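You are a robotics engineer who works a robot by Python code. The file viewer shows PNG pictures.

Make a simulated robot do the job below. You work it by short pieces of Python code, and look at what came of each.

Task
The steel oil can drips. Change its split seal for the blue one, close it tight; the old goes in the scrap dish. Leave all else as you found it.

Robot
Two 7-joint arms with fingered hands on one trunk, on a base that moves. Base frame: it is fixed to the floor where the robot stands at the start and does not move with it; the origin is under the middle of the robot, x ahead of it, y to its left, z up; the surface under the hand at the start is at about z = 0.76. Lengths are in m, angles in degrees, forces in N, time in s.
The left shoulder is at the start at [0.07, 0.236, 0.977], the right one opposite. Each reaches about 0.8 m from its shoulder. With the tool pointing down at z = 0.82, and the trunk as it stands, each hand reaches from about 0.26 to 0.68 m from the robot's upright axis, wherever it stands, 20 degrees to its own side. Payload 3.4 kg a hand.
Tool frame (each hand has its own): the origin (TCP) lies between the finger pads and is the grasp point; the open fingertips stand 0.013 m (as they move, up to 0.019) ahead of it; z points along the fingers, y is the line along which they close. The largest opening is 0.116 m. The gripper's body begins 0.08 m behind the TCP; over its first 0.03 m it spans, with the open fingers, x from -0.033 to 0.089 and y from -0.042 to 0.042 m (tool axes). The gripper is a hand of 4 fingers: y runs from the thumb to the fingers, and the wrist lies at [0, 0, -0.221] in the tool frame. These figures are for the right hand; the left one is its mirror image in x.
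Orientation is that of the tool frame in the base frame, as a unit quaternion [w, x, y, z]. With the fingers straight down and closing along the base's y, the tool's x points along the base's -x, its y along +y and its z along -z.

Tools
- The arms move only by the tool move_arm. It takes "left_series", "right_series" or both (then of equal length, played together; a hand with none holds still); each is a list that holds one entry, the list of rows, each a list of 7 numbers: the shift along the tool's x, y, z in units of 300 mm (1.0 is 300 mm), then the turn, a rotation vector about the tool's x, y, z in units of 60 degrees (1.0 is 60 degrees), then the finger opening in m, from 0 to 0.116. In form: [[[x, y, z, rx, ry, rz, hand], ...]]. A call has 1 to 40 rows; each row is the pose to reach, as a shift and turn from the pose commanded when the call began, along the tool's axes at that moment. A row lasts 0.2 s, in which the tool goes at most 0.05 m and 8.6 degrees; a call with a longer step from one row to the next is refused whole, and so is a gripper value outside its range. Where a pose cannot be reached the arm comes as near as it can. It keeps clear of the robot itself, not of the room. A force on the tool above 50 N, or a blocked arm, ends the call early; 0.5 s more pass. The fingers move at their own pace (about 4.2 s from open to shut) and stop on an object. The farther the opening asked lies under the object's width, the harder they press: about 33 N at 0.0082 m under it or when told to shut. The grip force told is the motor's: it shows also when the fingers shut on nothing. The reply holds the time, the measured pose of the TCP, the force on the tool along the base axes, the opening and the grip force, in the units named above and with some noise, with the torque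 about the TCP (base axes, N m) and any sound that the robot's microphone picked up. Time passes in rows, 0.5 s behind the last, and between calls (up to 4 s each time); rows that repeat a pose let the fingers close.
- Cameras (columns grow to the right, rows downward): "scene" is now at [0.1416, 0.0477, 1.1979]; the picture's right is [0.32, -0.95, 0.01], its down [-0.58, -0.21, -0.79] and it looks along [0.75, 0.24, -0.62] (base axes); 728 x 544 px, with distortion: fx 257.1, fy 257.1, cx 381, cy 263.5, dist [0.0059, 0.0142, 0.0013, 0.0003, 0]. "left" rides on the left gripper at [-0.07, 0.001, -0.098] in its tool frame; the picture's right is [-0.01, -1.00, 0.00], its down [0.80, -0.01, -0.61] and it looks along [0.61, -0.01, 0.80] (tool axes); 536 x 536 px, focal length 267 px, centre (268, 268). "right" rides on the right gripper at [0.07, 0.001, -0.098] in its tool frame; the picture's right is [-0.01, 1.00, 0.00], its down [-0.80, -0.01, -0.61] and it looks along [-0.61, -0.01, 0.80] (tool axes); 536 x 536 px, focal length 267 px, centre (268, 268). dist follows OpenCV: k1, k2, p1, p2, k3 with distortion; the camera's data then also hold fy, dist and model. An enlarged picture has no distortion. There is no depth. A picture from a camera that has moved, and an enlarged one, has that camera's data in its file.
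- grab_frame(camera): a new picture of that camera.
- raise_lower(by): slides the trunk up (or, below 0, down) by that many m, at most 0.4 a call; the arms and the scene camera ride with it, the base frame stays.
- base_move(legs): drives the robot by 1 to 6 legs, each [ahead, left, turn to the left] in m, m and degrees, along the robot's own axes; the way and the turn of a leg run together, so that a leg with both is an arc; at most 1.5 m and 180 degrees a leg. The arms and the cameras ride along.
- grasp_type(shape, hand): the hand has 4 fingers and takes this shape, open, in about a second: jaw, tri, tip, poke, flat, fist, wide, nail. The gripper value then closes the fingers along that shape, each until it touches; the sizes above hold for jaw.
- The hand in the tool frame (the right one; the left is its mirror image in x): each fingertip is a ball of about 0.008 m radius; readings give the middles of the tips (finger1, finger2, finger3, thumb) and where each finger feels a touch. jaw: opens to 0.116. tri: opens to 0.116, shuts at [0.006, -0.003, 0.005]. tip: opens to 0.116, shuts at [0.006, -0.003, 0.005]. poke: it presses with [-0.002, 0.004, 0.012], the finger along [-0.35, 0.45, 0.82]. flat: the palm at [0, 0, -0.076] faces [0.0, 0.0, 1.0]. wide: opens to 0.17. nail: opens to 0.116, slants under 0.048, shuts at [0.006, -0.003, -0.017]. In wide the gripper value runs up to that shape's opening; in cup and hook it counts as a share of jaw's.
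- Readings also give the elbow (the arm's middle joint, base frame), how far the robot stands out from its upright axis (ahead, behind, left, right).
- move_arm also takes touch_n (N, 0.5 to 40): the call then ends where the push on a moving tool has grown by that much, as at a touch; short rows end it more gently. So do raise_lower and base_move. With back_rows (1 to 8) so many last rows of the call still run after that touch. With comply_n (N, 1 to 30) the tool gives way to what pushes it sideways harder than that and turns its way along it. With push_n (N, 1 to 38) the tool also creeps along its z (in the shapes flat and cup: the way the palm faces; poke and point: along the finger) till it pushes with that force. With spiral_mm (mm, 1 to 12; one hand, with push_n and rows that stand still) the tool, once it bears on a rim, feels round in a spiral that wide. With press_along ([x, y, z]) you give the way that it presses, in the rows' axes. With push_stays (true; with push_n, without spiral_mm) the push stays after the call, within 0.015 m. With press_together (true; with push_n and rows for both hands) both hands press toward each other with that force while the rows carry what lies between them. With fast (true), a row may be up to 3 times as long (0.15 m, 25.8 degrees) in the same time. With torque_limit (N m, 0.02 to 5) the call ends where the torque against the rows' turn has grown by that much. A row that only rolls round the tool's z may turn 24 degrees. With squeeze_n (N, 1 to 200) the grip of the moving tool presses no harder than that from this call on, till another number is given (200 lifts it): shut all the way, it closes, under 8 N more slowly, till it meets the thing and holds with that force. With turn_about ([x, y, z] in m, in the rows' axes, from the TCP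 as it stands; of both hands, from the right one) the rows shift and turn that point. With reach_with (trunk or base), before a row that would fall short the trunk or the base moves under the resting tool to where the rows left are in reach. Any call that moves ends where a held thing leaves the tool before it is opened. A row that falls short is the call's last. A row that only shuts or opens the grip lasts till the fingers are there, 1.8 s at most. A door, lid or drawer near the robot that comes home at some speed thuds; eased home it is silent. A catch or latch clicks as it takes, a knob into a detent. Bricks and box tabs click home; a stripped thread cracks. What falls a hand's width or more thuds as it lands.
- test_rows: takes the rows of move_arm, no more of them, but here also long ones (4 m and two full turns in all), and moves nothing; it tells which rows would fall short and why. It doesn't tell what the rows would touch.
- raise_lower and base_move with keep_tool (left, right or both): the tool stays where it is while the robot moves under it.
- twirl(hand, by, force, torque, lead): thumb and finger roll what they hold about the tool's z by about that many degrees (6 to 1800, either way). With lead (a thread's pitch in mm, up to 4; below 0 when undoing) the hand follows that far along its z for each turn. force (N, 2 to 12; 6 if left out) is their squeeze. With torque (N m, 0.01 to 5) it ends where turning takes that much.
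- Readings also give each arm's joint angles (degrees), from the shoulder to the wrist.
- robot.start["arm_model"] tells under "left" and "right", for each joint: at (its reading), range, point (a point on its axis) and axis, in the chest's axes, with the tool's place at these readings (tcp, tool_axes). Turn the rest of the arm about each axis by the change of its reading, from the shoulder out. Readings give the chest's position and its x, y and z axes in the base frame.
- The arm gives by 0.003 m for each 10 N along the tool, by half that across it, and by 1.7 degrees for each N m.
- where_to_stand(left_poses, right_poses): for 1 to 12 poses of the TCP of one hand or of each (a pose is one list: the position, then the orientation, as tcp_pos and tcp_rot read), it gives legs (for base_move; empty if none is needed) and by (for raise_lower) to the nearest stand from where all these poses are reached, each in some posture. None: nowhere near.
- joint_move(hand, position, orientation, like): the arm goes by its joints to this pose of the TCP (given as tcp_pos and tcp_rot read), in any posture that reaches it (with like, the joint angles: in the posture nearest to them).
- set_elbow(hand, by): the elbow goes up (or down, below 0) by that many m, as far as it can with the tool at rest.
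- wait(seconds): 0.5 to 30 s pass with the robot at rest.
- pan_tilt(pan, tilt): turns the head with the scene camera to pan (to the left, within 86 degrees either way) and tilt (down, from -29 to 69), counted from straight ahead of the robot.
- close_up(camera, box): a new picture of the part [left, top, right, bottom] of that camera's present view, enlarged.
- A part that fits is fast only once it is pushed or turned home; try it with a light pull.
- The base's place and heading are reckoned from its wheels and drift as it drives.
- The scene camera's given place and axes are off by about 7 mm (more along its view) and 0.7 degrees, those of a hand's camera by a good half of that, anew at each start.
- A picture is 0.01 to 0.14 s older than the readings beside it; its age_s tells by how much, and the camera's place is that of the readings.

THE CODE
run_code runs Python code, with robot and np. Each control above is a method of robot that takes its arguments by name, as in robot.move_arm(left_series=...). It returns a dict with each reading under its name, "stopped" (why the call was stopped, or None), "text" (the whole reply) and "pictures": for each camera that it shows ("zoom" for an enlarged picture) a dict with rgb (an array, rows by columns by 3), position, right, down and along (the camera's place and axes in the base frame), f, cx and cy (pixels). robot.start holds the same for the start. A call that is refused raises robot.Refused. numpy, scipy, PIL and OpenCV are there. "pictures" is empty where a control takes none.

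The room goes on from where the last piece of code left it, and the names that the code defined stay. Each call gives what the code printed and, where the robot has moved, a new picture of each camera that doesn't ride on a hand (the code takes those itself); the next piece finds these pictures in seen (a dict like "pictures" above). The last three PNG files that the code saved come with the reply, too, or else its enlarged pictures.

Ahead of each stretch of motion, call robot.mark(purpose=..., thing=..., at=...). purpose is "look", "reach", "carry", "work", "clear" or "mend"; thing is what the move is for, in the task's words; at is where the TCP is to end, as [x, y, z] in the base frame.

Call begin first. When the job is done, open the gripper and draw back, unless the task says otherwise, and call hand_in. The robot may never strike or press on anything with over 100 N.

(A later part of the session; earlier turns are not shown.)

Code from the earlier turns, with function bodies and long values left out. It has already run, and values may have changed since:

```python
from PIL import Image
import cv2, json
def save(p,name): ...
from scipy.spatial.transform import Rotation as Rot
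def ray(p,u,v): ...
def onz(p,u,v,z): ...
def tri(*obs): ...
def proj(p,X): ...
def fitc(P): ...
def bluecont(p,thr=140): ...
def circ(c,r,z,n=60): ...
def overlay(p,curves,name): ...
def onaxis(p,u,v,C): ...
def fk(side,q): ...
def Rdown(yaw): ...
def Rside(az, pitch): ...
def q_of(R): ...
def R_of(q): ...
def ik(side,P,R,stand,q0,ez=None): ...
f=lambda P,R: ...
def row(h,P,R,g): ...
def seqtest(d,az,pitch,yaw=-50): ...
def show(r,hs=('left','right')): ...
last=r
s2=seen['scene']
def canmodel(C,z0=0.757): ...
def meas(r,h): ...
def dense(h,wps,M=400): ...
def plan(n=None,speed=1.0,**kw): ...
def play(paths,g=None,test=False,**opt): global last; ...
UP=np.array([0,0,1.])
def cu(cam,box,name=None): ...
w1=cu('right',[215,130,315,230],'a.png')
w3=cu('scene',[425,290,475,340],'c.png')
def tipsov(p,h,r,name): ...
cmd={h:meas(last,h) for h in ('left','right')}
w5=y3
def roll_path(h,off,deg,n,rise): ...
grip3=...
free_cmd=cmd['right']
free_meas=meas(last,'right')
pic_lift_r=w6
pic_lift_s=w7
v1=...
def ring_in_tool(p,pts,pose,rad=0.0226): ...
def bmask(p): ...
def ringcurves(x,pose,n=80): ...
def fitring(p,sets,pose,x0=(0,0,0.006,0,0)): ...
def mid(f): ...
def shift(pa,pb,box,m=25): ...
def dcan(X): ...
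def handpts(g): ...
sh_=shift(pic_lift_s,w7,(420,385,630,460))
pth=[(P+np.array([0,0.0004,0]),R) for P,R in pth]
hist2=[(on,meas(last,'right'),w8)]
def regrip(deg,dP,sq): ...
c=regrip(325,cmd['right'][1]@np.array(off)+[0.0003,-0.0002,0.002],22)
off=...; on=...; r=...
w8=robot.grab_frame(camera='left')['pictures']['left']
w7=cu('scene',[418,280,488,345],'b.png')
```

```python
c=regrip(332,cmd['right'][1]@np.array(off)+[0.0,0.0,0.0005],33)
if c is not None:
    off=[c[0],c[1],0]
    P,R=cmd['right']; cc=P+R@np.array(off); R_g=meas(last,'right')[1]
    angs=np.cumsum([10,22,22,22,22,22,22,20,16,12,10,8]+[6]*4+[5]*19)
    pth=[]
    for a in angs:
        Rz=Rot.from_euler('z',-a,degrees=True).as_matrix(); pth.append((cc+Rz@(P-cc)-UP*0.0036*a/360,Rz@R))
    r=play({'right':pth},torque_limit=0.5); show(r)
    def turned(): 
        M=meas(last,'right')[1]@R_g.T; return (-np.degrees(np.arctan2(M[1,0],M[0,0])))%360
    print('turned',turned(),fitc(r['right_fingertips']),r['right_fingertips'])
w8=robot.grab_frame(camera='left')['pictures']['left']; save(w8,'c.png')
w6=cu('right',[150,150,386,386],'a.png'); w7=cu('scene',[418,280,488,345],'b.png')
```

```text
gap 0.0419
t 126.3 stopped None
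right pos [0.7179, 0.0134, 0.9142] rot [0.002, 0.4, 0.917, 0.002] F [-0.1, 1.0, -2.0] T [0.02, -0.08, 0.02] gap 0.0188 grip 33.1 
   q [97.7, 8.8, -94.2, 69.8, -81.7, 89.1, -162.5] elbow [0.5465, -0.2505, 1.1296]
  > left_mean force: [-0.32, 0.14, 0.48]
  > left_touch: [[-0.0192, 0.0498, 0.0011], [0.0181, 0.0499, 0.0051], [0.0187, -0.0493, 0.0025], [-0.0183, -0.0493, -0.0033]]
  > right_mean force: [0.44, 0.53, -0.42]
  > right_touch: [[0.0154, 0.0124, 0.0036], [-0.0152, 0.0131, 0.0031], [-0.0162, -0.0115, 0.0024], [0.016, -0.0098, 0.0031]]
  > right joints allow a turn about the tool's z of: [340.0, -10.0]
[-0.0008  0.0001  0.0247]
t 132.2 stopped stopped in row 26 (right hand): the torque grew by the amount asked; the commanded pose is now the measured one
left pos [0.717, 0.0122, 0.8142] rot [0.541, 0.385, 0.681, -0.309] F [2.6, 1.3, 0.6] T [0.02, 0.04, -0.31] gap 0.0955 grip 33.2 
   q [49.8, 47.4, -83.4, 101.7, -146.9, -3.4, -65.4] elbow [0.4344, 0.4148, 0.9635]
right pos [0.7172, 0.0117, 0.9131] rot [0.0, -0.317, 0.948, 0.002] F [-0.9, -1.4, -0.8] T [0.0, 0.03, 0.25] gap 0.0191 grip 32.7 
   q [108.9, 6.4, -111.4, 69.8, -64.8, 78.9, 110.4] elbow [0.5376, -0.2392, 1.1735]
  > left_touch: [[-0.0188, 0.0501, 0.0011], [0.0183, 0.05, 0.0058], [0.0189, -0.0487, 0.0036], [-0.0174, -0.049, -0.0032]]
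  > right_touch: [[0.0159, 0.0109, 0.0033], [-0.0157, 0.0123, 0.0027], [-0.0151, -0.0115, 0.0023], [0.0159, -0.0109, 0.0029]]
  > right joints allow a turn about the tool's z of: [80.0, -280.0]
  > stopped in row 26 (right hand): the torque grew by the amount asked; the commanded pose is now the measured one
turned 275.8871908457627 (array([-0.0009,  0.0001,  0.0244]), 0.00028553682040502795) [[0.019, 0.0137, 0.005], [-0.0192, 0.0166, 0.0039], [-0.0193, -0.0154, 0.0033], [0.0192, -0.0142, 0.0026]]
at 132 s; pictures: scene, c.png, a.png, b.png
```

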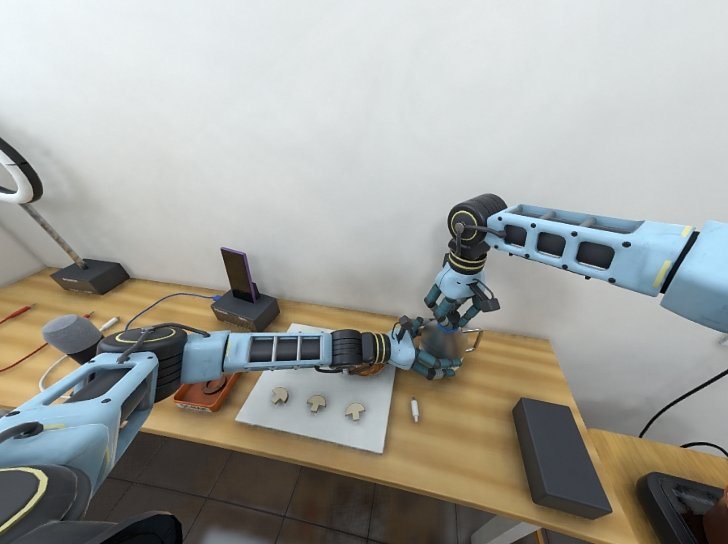

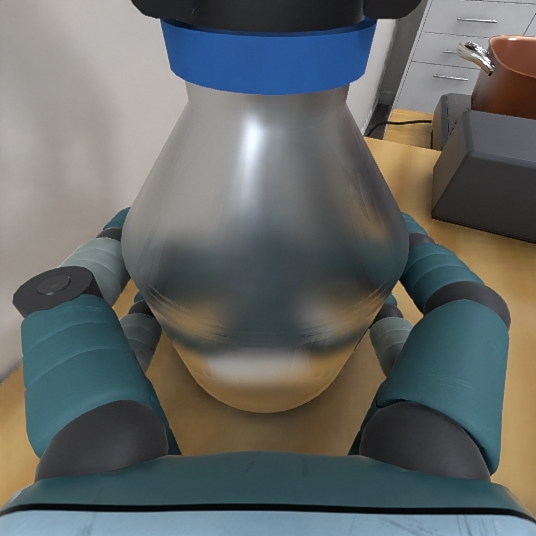

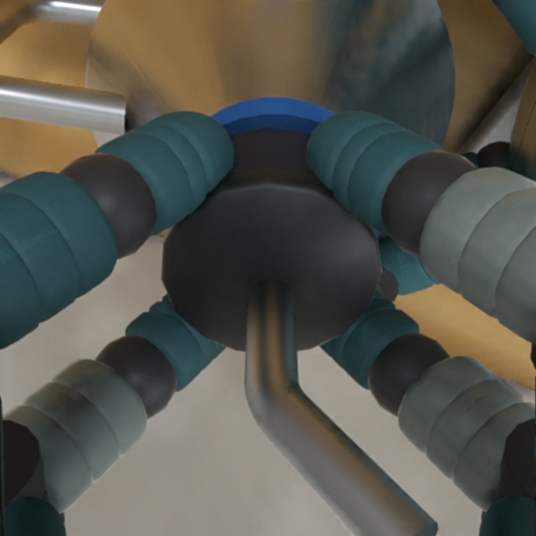

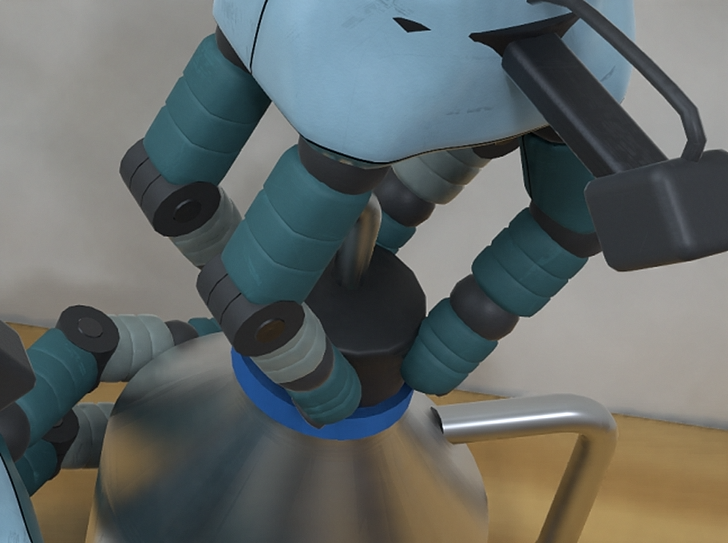

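```python
pre_r=w6; pre_l=w8
P,R=cmd['right']; cc=P+R@np.array(off); pth=[]
for a in np.arange(1,13)*1.5:
    Rz=Rot.from_euler('z',-a,degrees=True).as_matrix(); pth.append((cc+Rz@(P-cc),Rz@R))
r=play({'right':pth},torque_limit=0.6); show(r)
print('turned',turned(),fitc(r['right_fingertips']),r['right_fingertips'])
w8=robot.grab_frame(camera='left')['pictures']['left']; save(w8,'c.png')
w6=cu('right',[150,150,386,386],'a.png'); w7=cu('scene',[418,280,488,345],'b.png')
```

```text
t 134.8 stopped stopped in row 7 (right hand): the torque grew by the amount asked; the commanded pose is now the measured one
left pos [0.7154, 0.012, 0.813] rot [0.536, 0.395, 0.676, -0.316] F [3.1, 1.7, 0.9] T [0.0, 0.05, -0.38] gap 0.0955 grip 32.8 
   q [53.6, 47.6, -87.7, 100.9, -146.8, -5.8, -63.7] elbow [0.4419, 0.4168, 0.9765]
right pos [0.7168, 0.0107, 0.9123] rot [0.0, -0.263, 0.965, 0.001] F [-2.2, -1.4, 0.4] T [0.02, 0.0, 0.48] gap 0.0192 grip 33.1 
   q [109.3, 6.3, -112.0, 70.2, -64.3, 78.6, 116.9] elbow [0.5342, -0.241, 1.1741]
  > left_touch: [[-0.0188, 0.0506, 0.0007], [0.0183, 0.0495, 0.0038], [0.0194, -0.0489, 0.0014], [-0.0182, -0.0484, -0.0039]]
  > right_touch: [[0.0158, 0.0108, 0.0045], [-0.0153, 0.0121, 0.0032], [-0.0155, -0.012, 0.0022], [0.0161, -0.0104, 0.003]]
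  > right joints allow a turn about the tool's z of: [60.0, -290.0]
  > stopped in row 7 (right hand): the torque grew by the amount asked; the commanded pose is now the measured one
turned 282.3757959156478 (array([-0.0009,  0.0001,  0.0244]), 0.00028553682040502795) [[0.019, 0.0137, 0.005], [-0.0192, 0.0166, 0.0039], [-0.0193, -0.0154, 0.0033], [0.0192, -0.0142, 0.0026]]
at 135 s; pictures: scene, c.png, a.png, b.png
```

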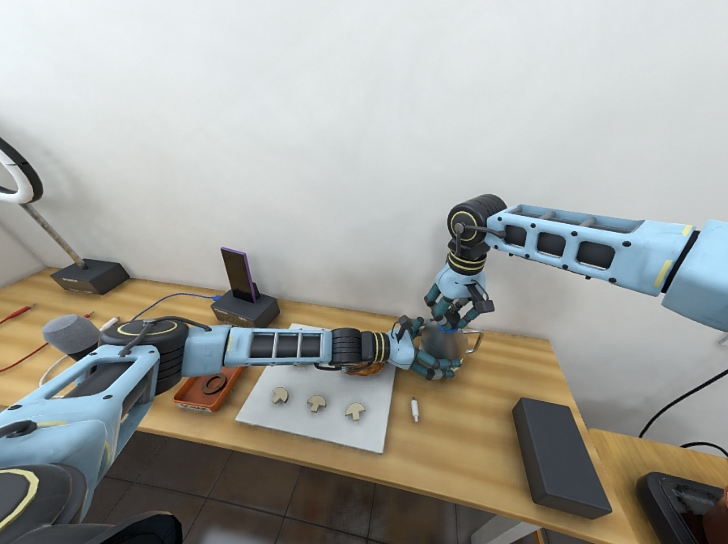

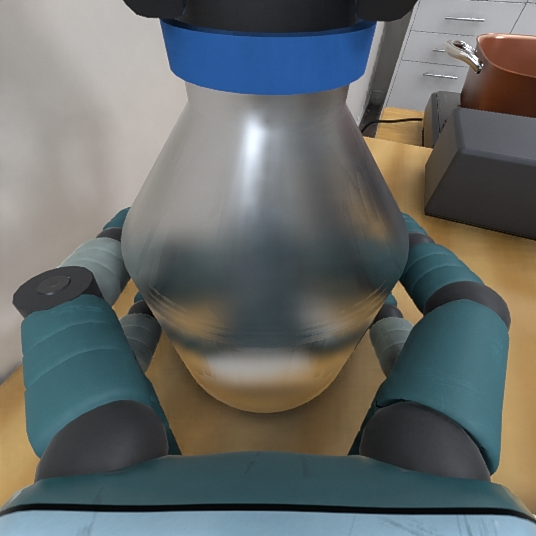

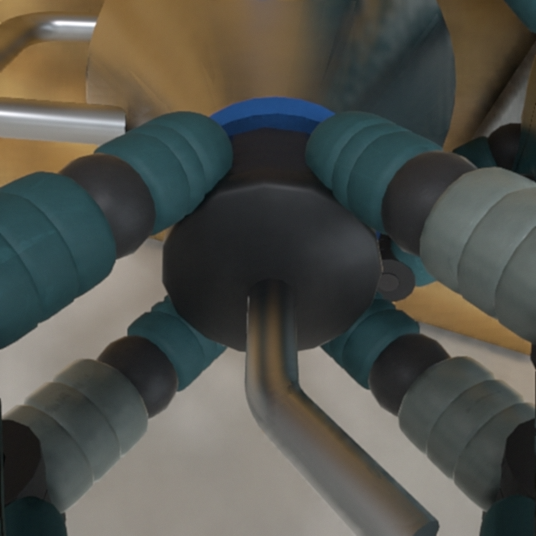

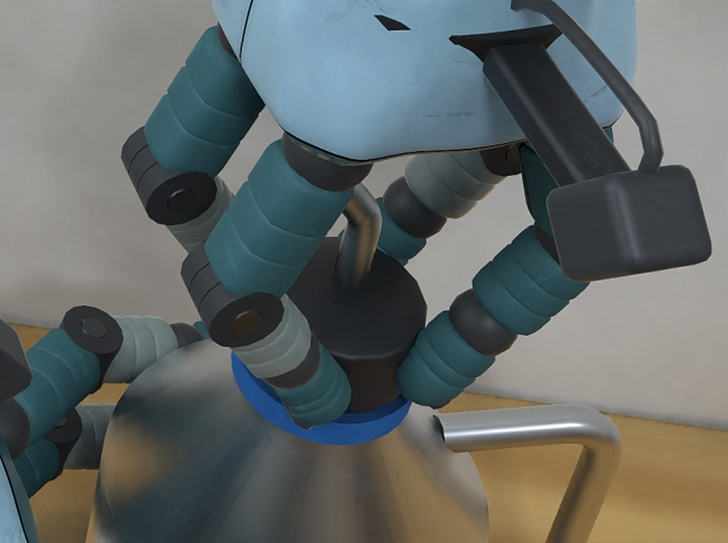

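```python
k1=cu('right',[90,120,390,420],'a.png')
az=lambda v:np.degrees(np.arctan2(v[1],v[0]))
print('orig spout',az(onz(w1,406,451,0.9645)-onz(w1,262,410,0.9445)),az(onz(w1,406,451,0.9645)-np.array([0.7184,0.0135,0])), az(onz(w5,360,486,0.9645)-np.array([0.7208,0.0112,0])))
print('orig handle',az(onz(w1,0,343,0.858)-onz(w1,72,301,0.858)),az(onz(v1,283,0,0.858)-onz(v1,277,104,0.858)),az(onz(pic_lift_r,309,0,0.858)-onz(pic_lift_r,300,66,0.858)))
print('now handle',az(onz(w6,0,117,0.858)-onz(w6,124,122,0.858)), 'before nudge',az(onz(pre_r,0,95,0.858)-onz(pre_r,125,113,0.858)))
```

```text
orig spout 107.03841271903124 107.43477890895021 71.63685344563429
orig handle -61.0223013330249 -60.211085846226 -58.215118733774254
now handle -62.573450186694075 before nudge -62.47982661364419
at 135 s; pictures: a.png
```

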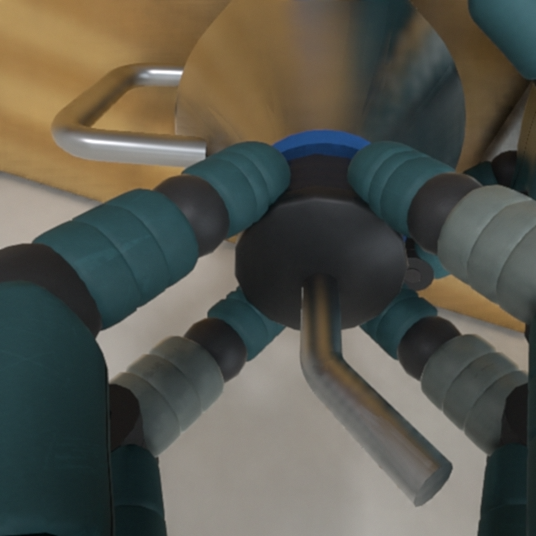

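```python
cmd={h:meas(last,h) for h in ('left','right')}
Pl,Rl=cmd['left']; Pr,Rr=cmd['right']
robot.mark(purpose='clear',thing='steel oil can and its cap',at=[0.65,-0.16,1.03])
r=play({'left':[cmd['left']]*2,'right':[cmd['right']]*2},g={'left':[0.085,0.116],'right':0.058}); show(r)
if r['right_finger_gap']>0.05 and r['left_finger_gap']>0.108:
    p=plan(left=[(Pl-0.07*Rl[:,2]+0.008*UP,Rl),(Pl-0.16*Rl[:,2]+0.07*UP,Rl)],right=[(Pr+0.08*UP,Rr),([0.70,-0.04,1.022],Rr),([0.65,-0.16,1.03],Rr)],n=14)
    t=play(p,test=True); print(t)
    if 'every row' in t: r=play(p); show(r)
f1=cu('scene',[418,285,488,350],'a.png'); f2=cu('scene',[150,320,300,430],'b.png'); f3=robot.grab_frame(camera='left')['pictures']['left']; save(f3,'c.png')
```

```text
t 137.5 stopped None
left pos [0.7151, 0.0127, 0.8146] rot [0.539, 0.389, 0.678, -0.312] F [-0.1, 0.0, -0.3] T [0.01, 0.0, -0.01] gap 0.1161 grip 0.1 
   q [51.4, 47.6, -85.2, 101.5, -146.8, -4.4, -64.7] elbow [0.4366, 0.4193, 0.968]
right pos [0.7173, 0.0107, 0.9119] rot [0.001, -0.255, 0.967, 0.001] F [0.5, 0.2, 0.8] T [0.0, 0.02, 0.01] gap 0.0586 grip 0.0 
   q [109.3, 6.2, -112.1, 69.9, -64.2, 78.6, 117.7] elbow [0.5372, -0.241, 1.173]
  > left_mean force: [0.86, 0.43, -0.28]
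  > right_mean force: [-0.4, -0.19, 0.48]
  > left joints allow a turn about the tool's z of: [120.0, -270.0]
  > right joints allow a turn about the tool's z of: [60.0, -290.0]
left hand would fall short: row 14 (row 14: joint 3, 5 at its end (1 is at the shoulder); short by 0.005 m and 0.0 degrees; another posture of the arm reaches the last pose; with reach_with the robot looks for a place from which the rows are in reach)
left fingertips at the last pose, as now bent (base frame): [[0.699, 0.172, 0.938], [0.695, 0.179, 0.901], [0.581, 0.113, 0.901], [0.585, 0.106, 0.937]]
right fingertips at the last pose, as now bent (base frame): [[0.613, -0.137, 1.025], [0.646, -0.118, 1.025], [0.684, -0.183, 1.025], [0.65, -0.201, 1.024]]
at 137 s; pictures: scene, a.png, b.png, c.png
```

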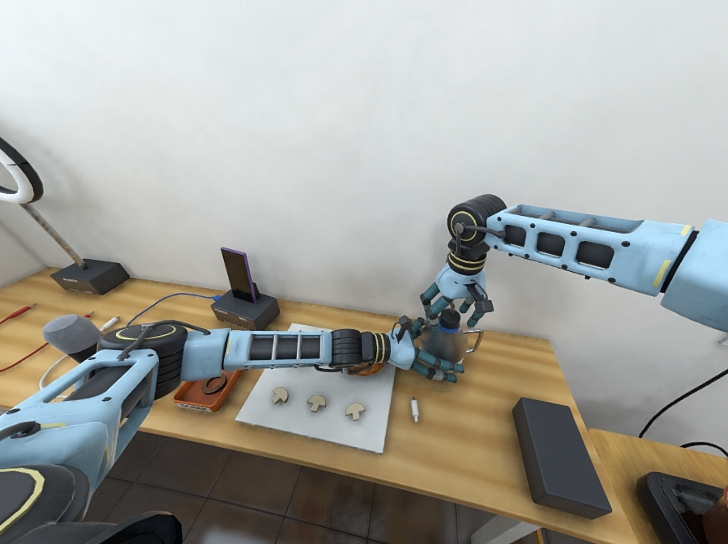

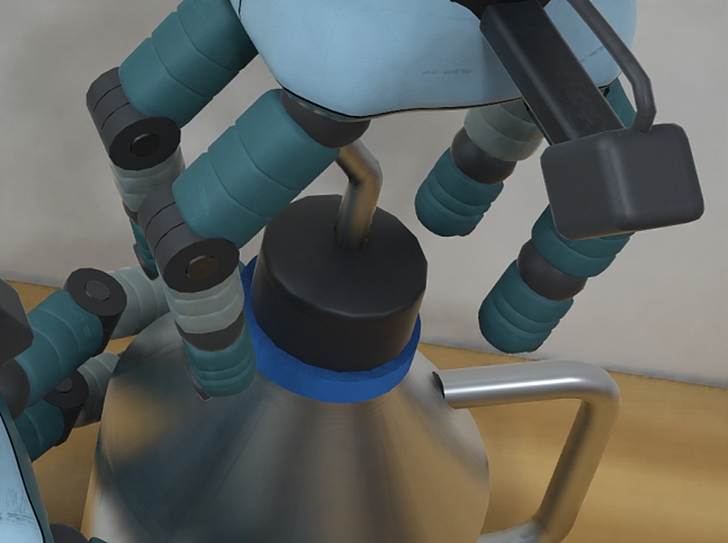

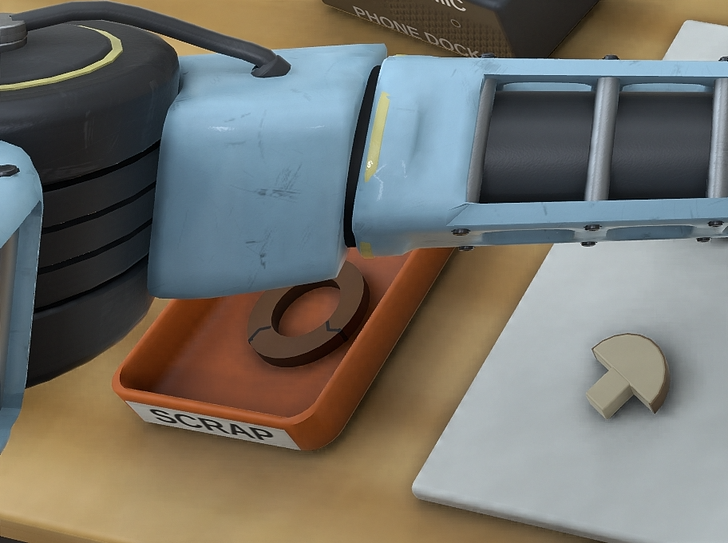

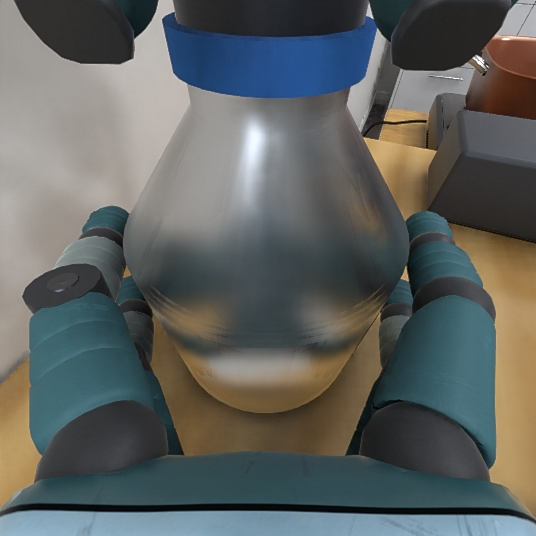

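```python
p=plan(left=[(Pl-0.06*Rl[:,2]+0.012*UP,Rside(-60,20)),([0.645,0.135,0.92],Rside(-60,50))],right=[(Pr+0.08*UP,Rr),([0.70,-0.04,1.022],Rr),([0.65,-0.16,1.03],Rr)],n=14)
t=play(p,test=True); print(t)
if 'every row' in t: r=play(p); show(r)
f1=cu('scene',[425,290,475,340],'a.png'); f2=cu('scene',[40,230,330,440],'b.png')
f4=robot.grab_frame(camera='scene')['pictures']['scene']
Image.fromarray(np.vstack([s2['rgb'][230:530],f4['rgb'][230:530]])).save('c.png')
```

```text
every row is in reach
left fingertips at the last pose, as now bent (base frame): [[0.709, 0.152, 0.93], [0.694, 0.177, 0.905], [0.581, 0.109, 0.905], [0.595, 0.085, 0.929]]
right fingertips at the last pose, as now bent (base frame): [[0.613, -0.137, 1.025], [0.646, -0.118, 1.025], [0.684, -0.183, 1.025], [0.65, -0.201, 1.024]]
t 140.8 stopped None
left pos [0.6444, 0.1335, 0.9214] rot [0.299, 0.463, 0.817, -0.168] F [0.3, 0.3, -0.4] T [-0.02, -0.02, 0.0] gap 0.1161 grip 0.1 
   q [126.4, 66.9, -130.2, 129.6, -81.9, 37.4, -92.8] elbow [0.3878, 0.4783, 1.157]
right pos [0.6489, -0.1597, 1.0296] rot [0.002, -0.255, 0.967, 0.001] F [0.4, 0.3, -0.5] T [-0.02, 0.0, 0.0] gap 0.0586 grip 0.1 
   q [127.0, 42.6, -109.0, 100.8, -62.1, 91.9, 114.5] elbow [0.4512, -0.4024, 1.2208]
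  > left joints allow a turn about the tool's z of: [70.0, -270.0]
  > right joints allow a turn about the tool's z of: [60.0, -290.0]
at 141 s; pictures: scene, a.png, b.png, c.png
```

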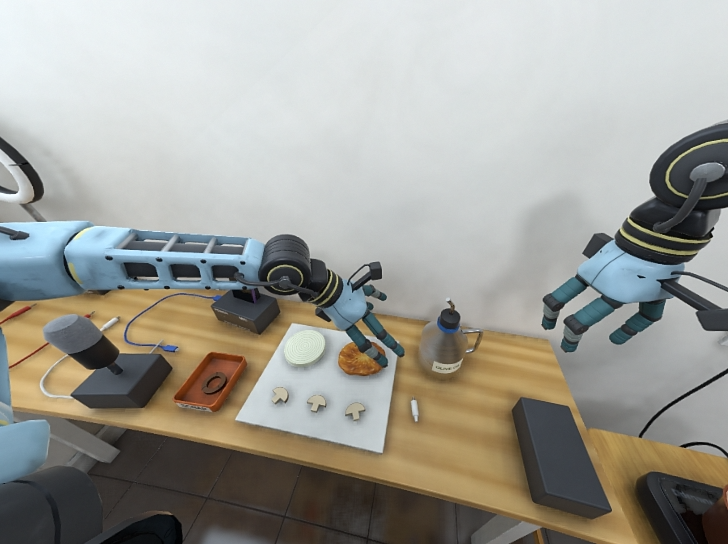

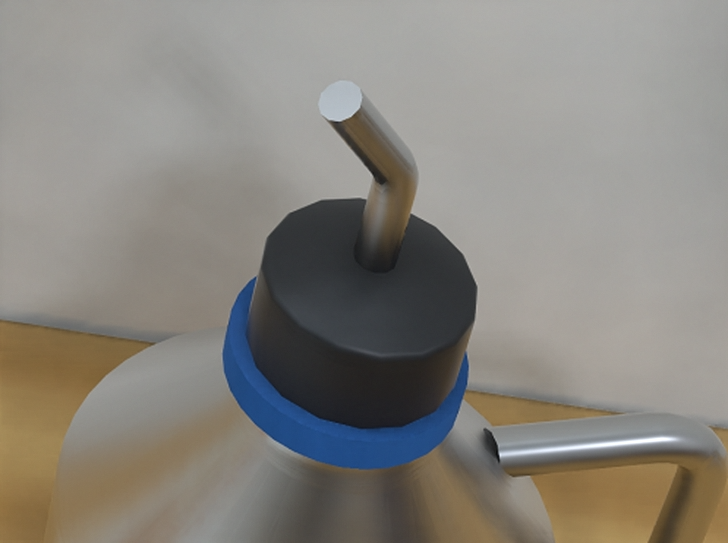

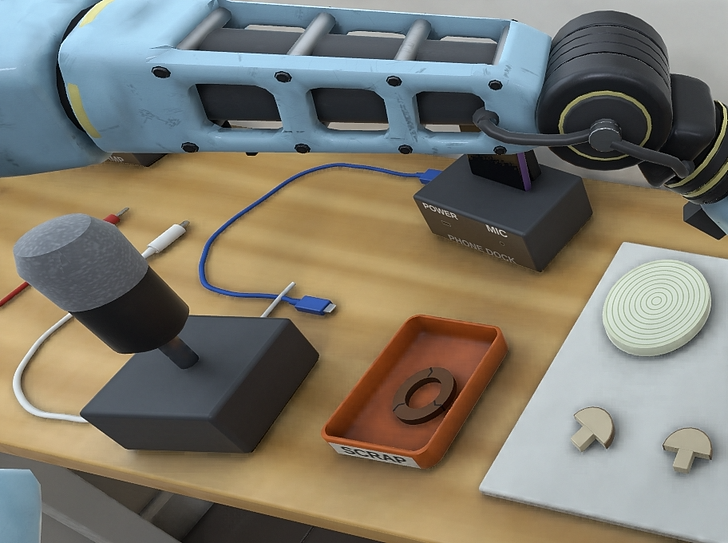

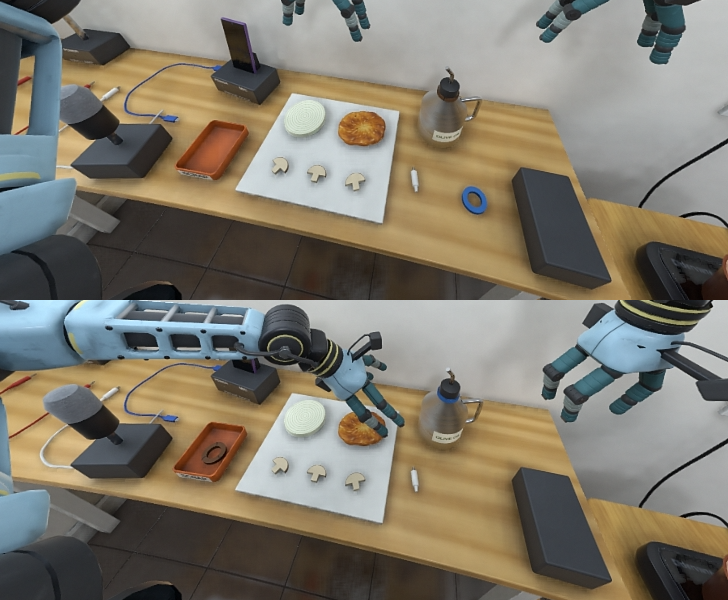

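```python
from scipy.optimize import minimize
def topview(p,z,half=0.03,n=400,c=(0.7168,0.015)):
    a=np.linspace(half,-half,n); X,Y=np.meshgrid(c[0]+a,c[1]+a,indexing='ij')
    q=proj(p,np.stack([X.ravel(),Y.ravel(),np.full(n*n,z)],1))-0.5
    im=cv2.remap(p['rgb'],q[:,0].reshape(n,n).astype('f4'),q[:,1].reshape(n,n).astype('f4'),cv2.INTER_CUBIC)
    return (255*(im/255.)**0.7).astype('u1')
Image.fromarray(np.vstack([np.hstack([topview(p,0.9145) for p in (w3,w7,f1)]),np.hstack([topview(p,0.856,0.06,c=(0.735,-0.02)) for p in (w3,w7,f1)])])).save('a.png')
for nm,p,tip,base,h in [('start',w3,(332,87),(374,250),(640,418)),('now',f1,(341,101),(378,257),(650,438))]:
    b=onz(p,*base,0.9199); t_=onz(p,*tip,0.9615); print(nm,b,t_-b,az(t_-b),'handle',az(onz(p,*h,0.856)-b))
print('dish',onz(s2,213,404,0.785),onz(f4,211,406,0.785))
g1=cu('left',[150,0,390,200],'b.png'); g2=robot.grab_frame(camera='right')['pictures']['right']; save(g2,'c.png')
```

```text
start [0.7191 0.015  0.9199] [-0.0034  0.0143  0.0416] 103.19422954476137 handle -61.771583485386564
now [0.7162 0.0136 0.9199] [-0.005   0.0132  0.0416] 110.65939212131202 handle -64.36432666696717
dish [0.459  0.4232 0.785 ] [0.4548 0.4236 0.785 ]
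at 141 s; pictures: a.png, b.png, c.png
```

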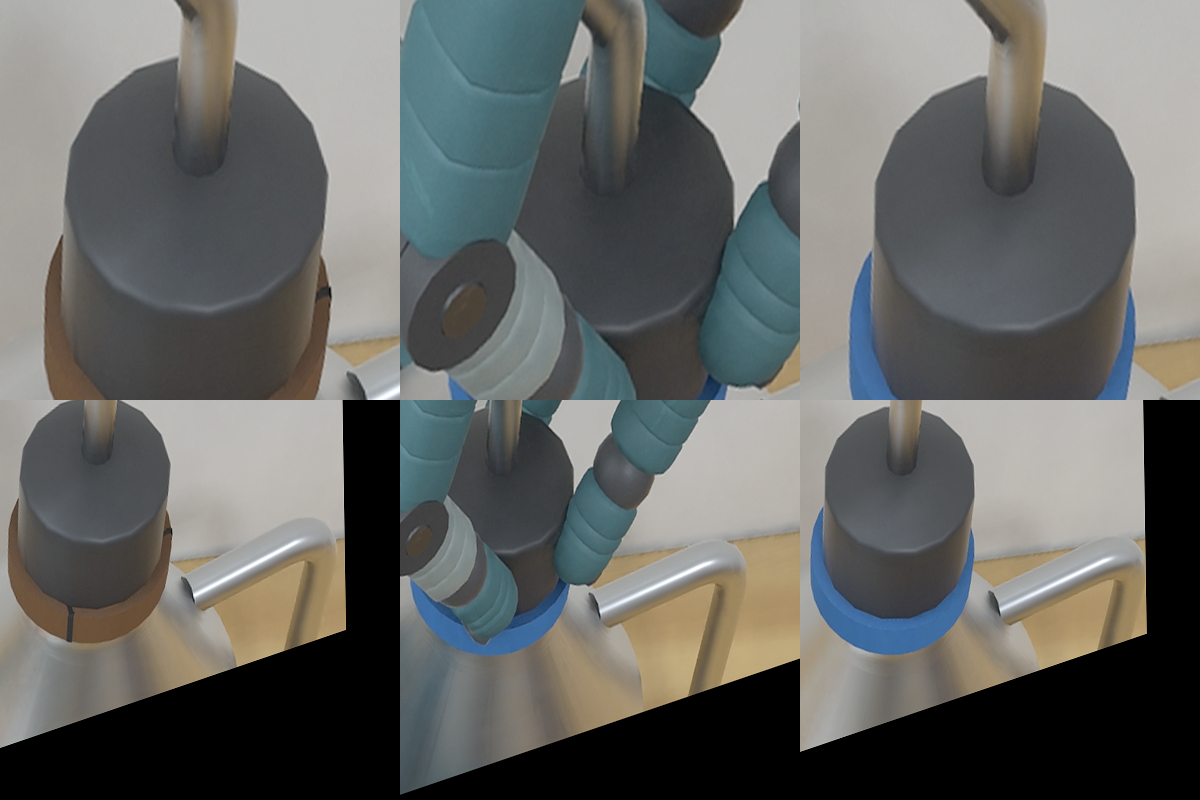

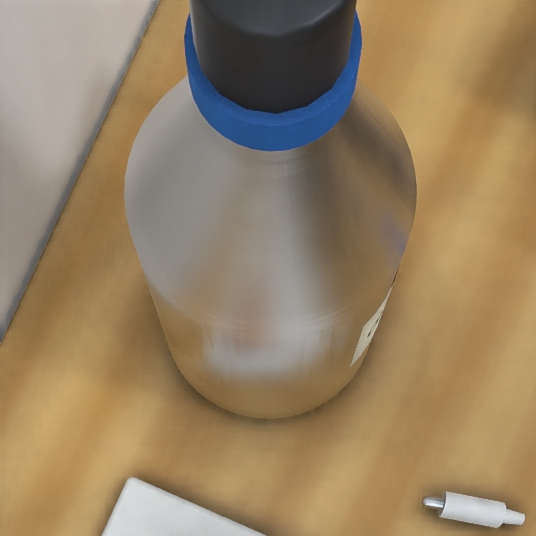

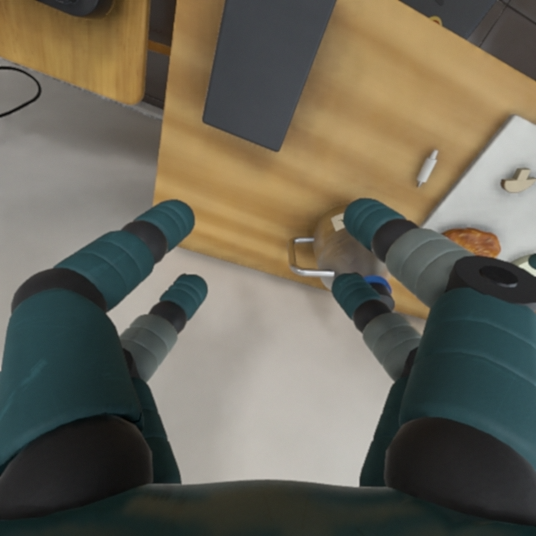

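Request:
hand_in()

```text
Handed in.
```

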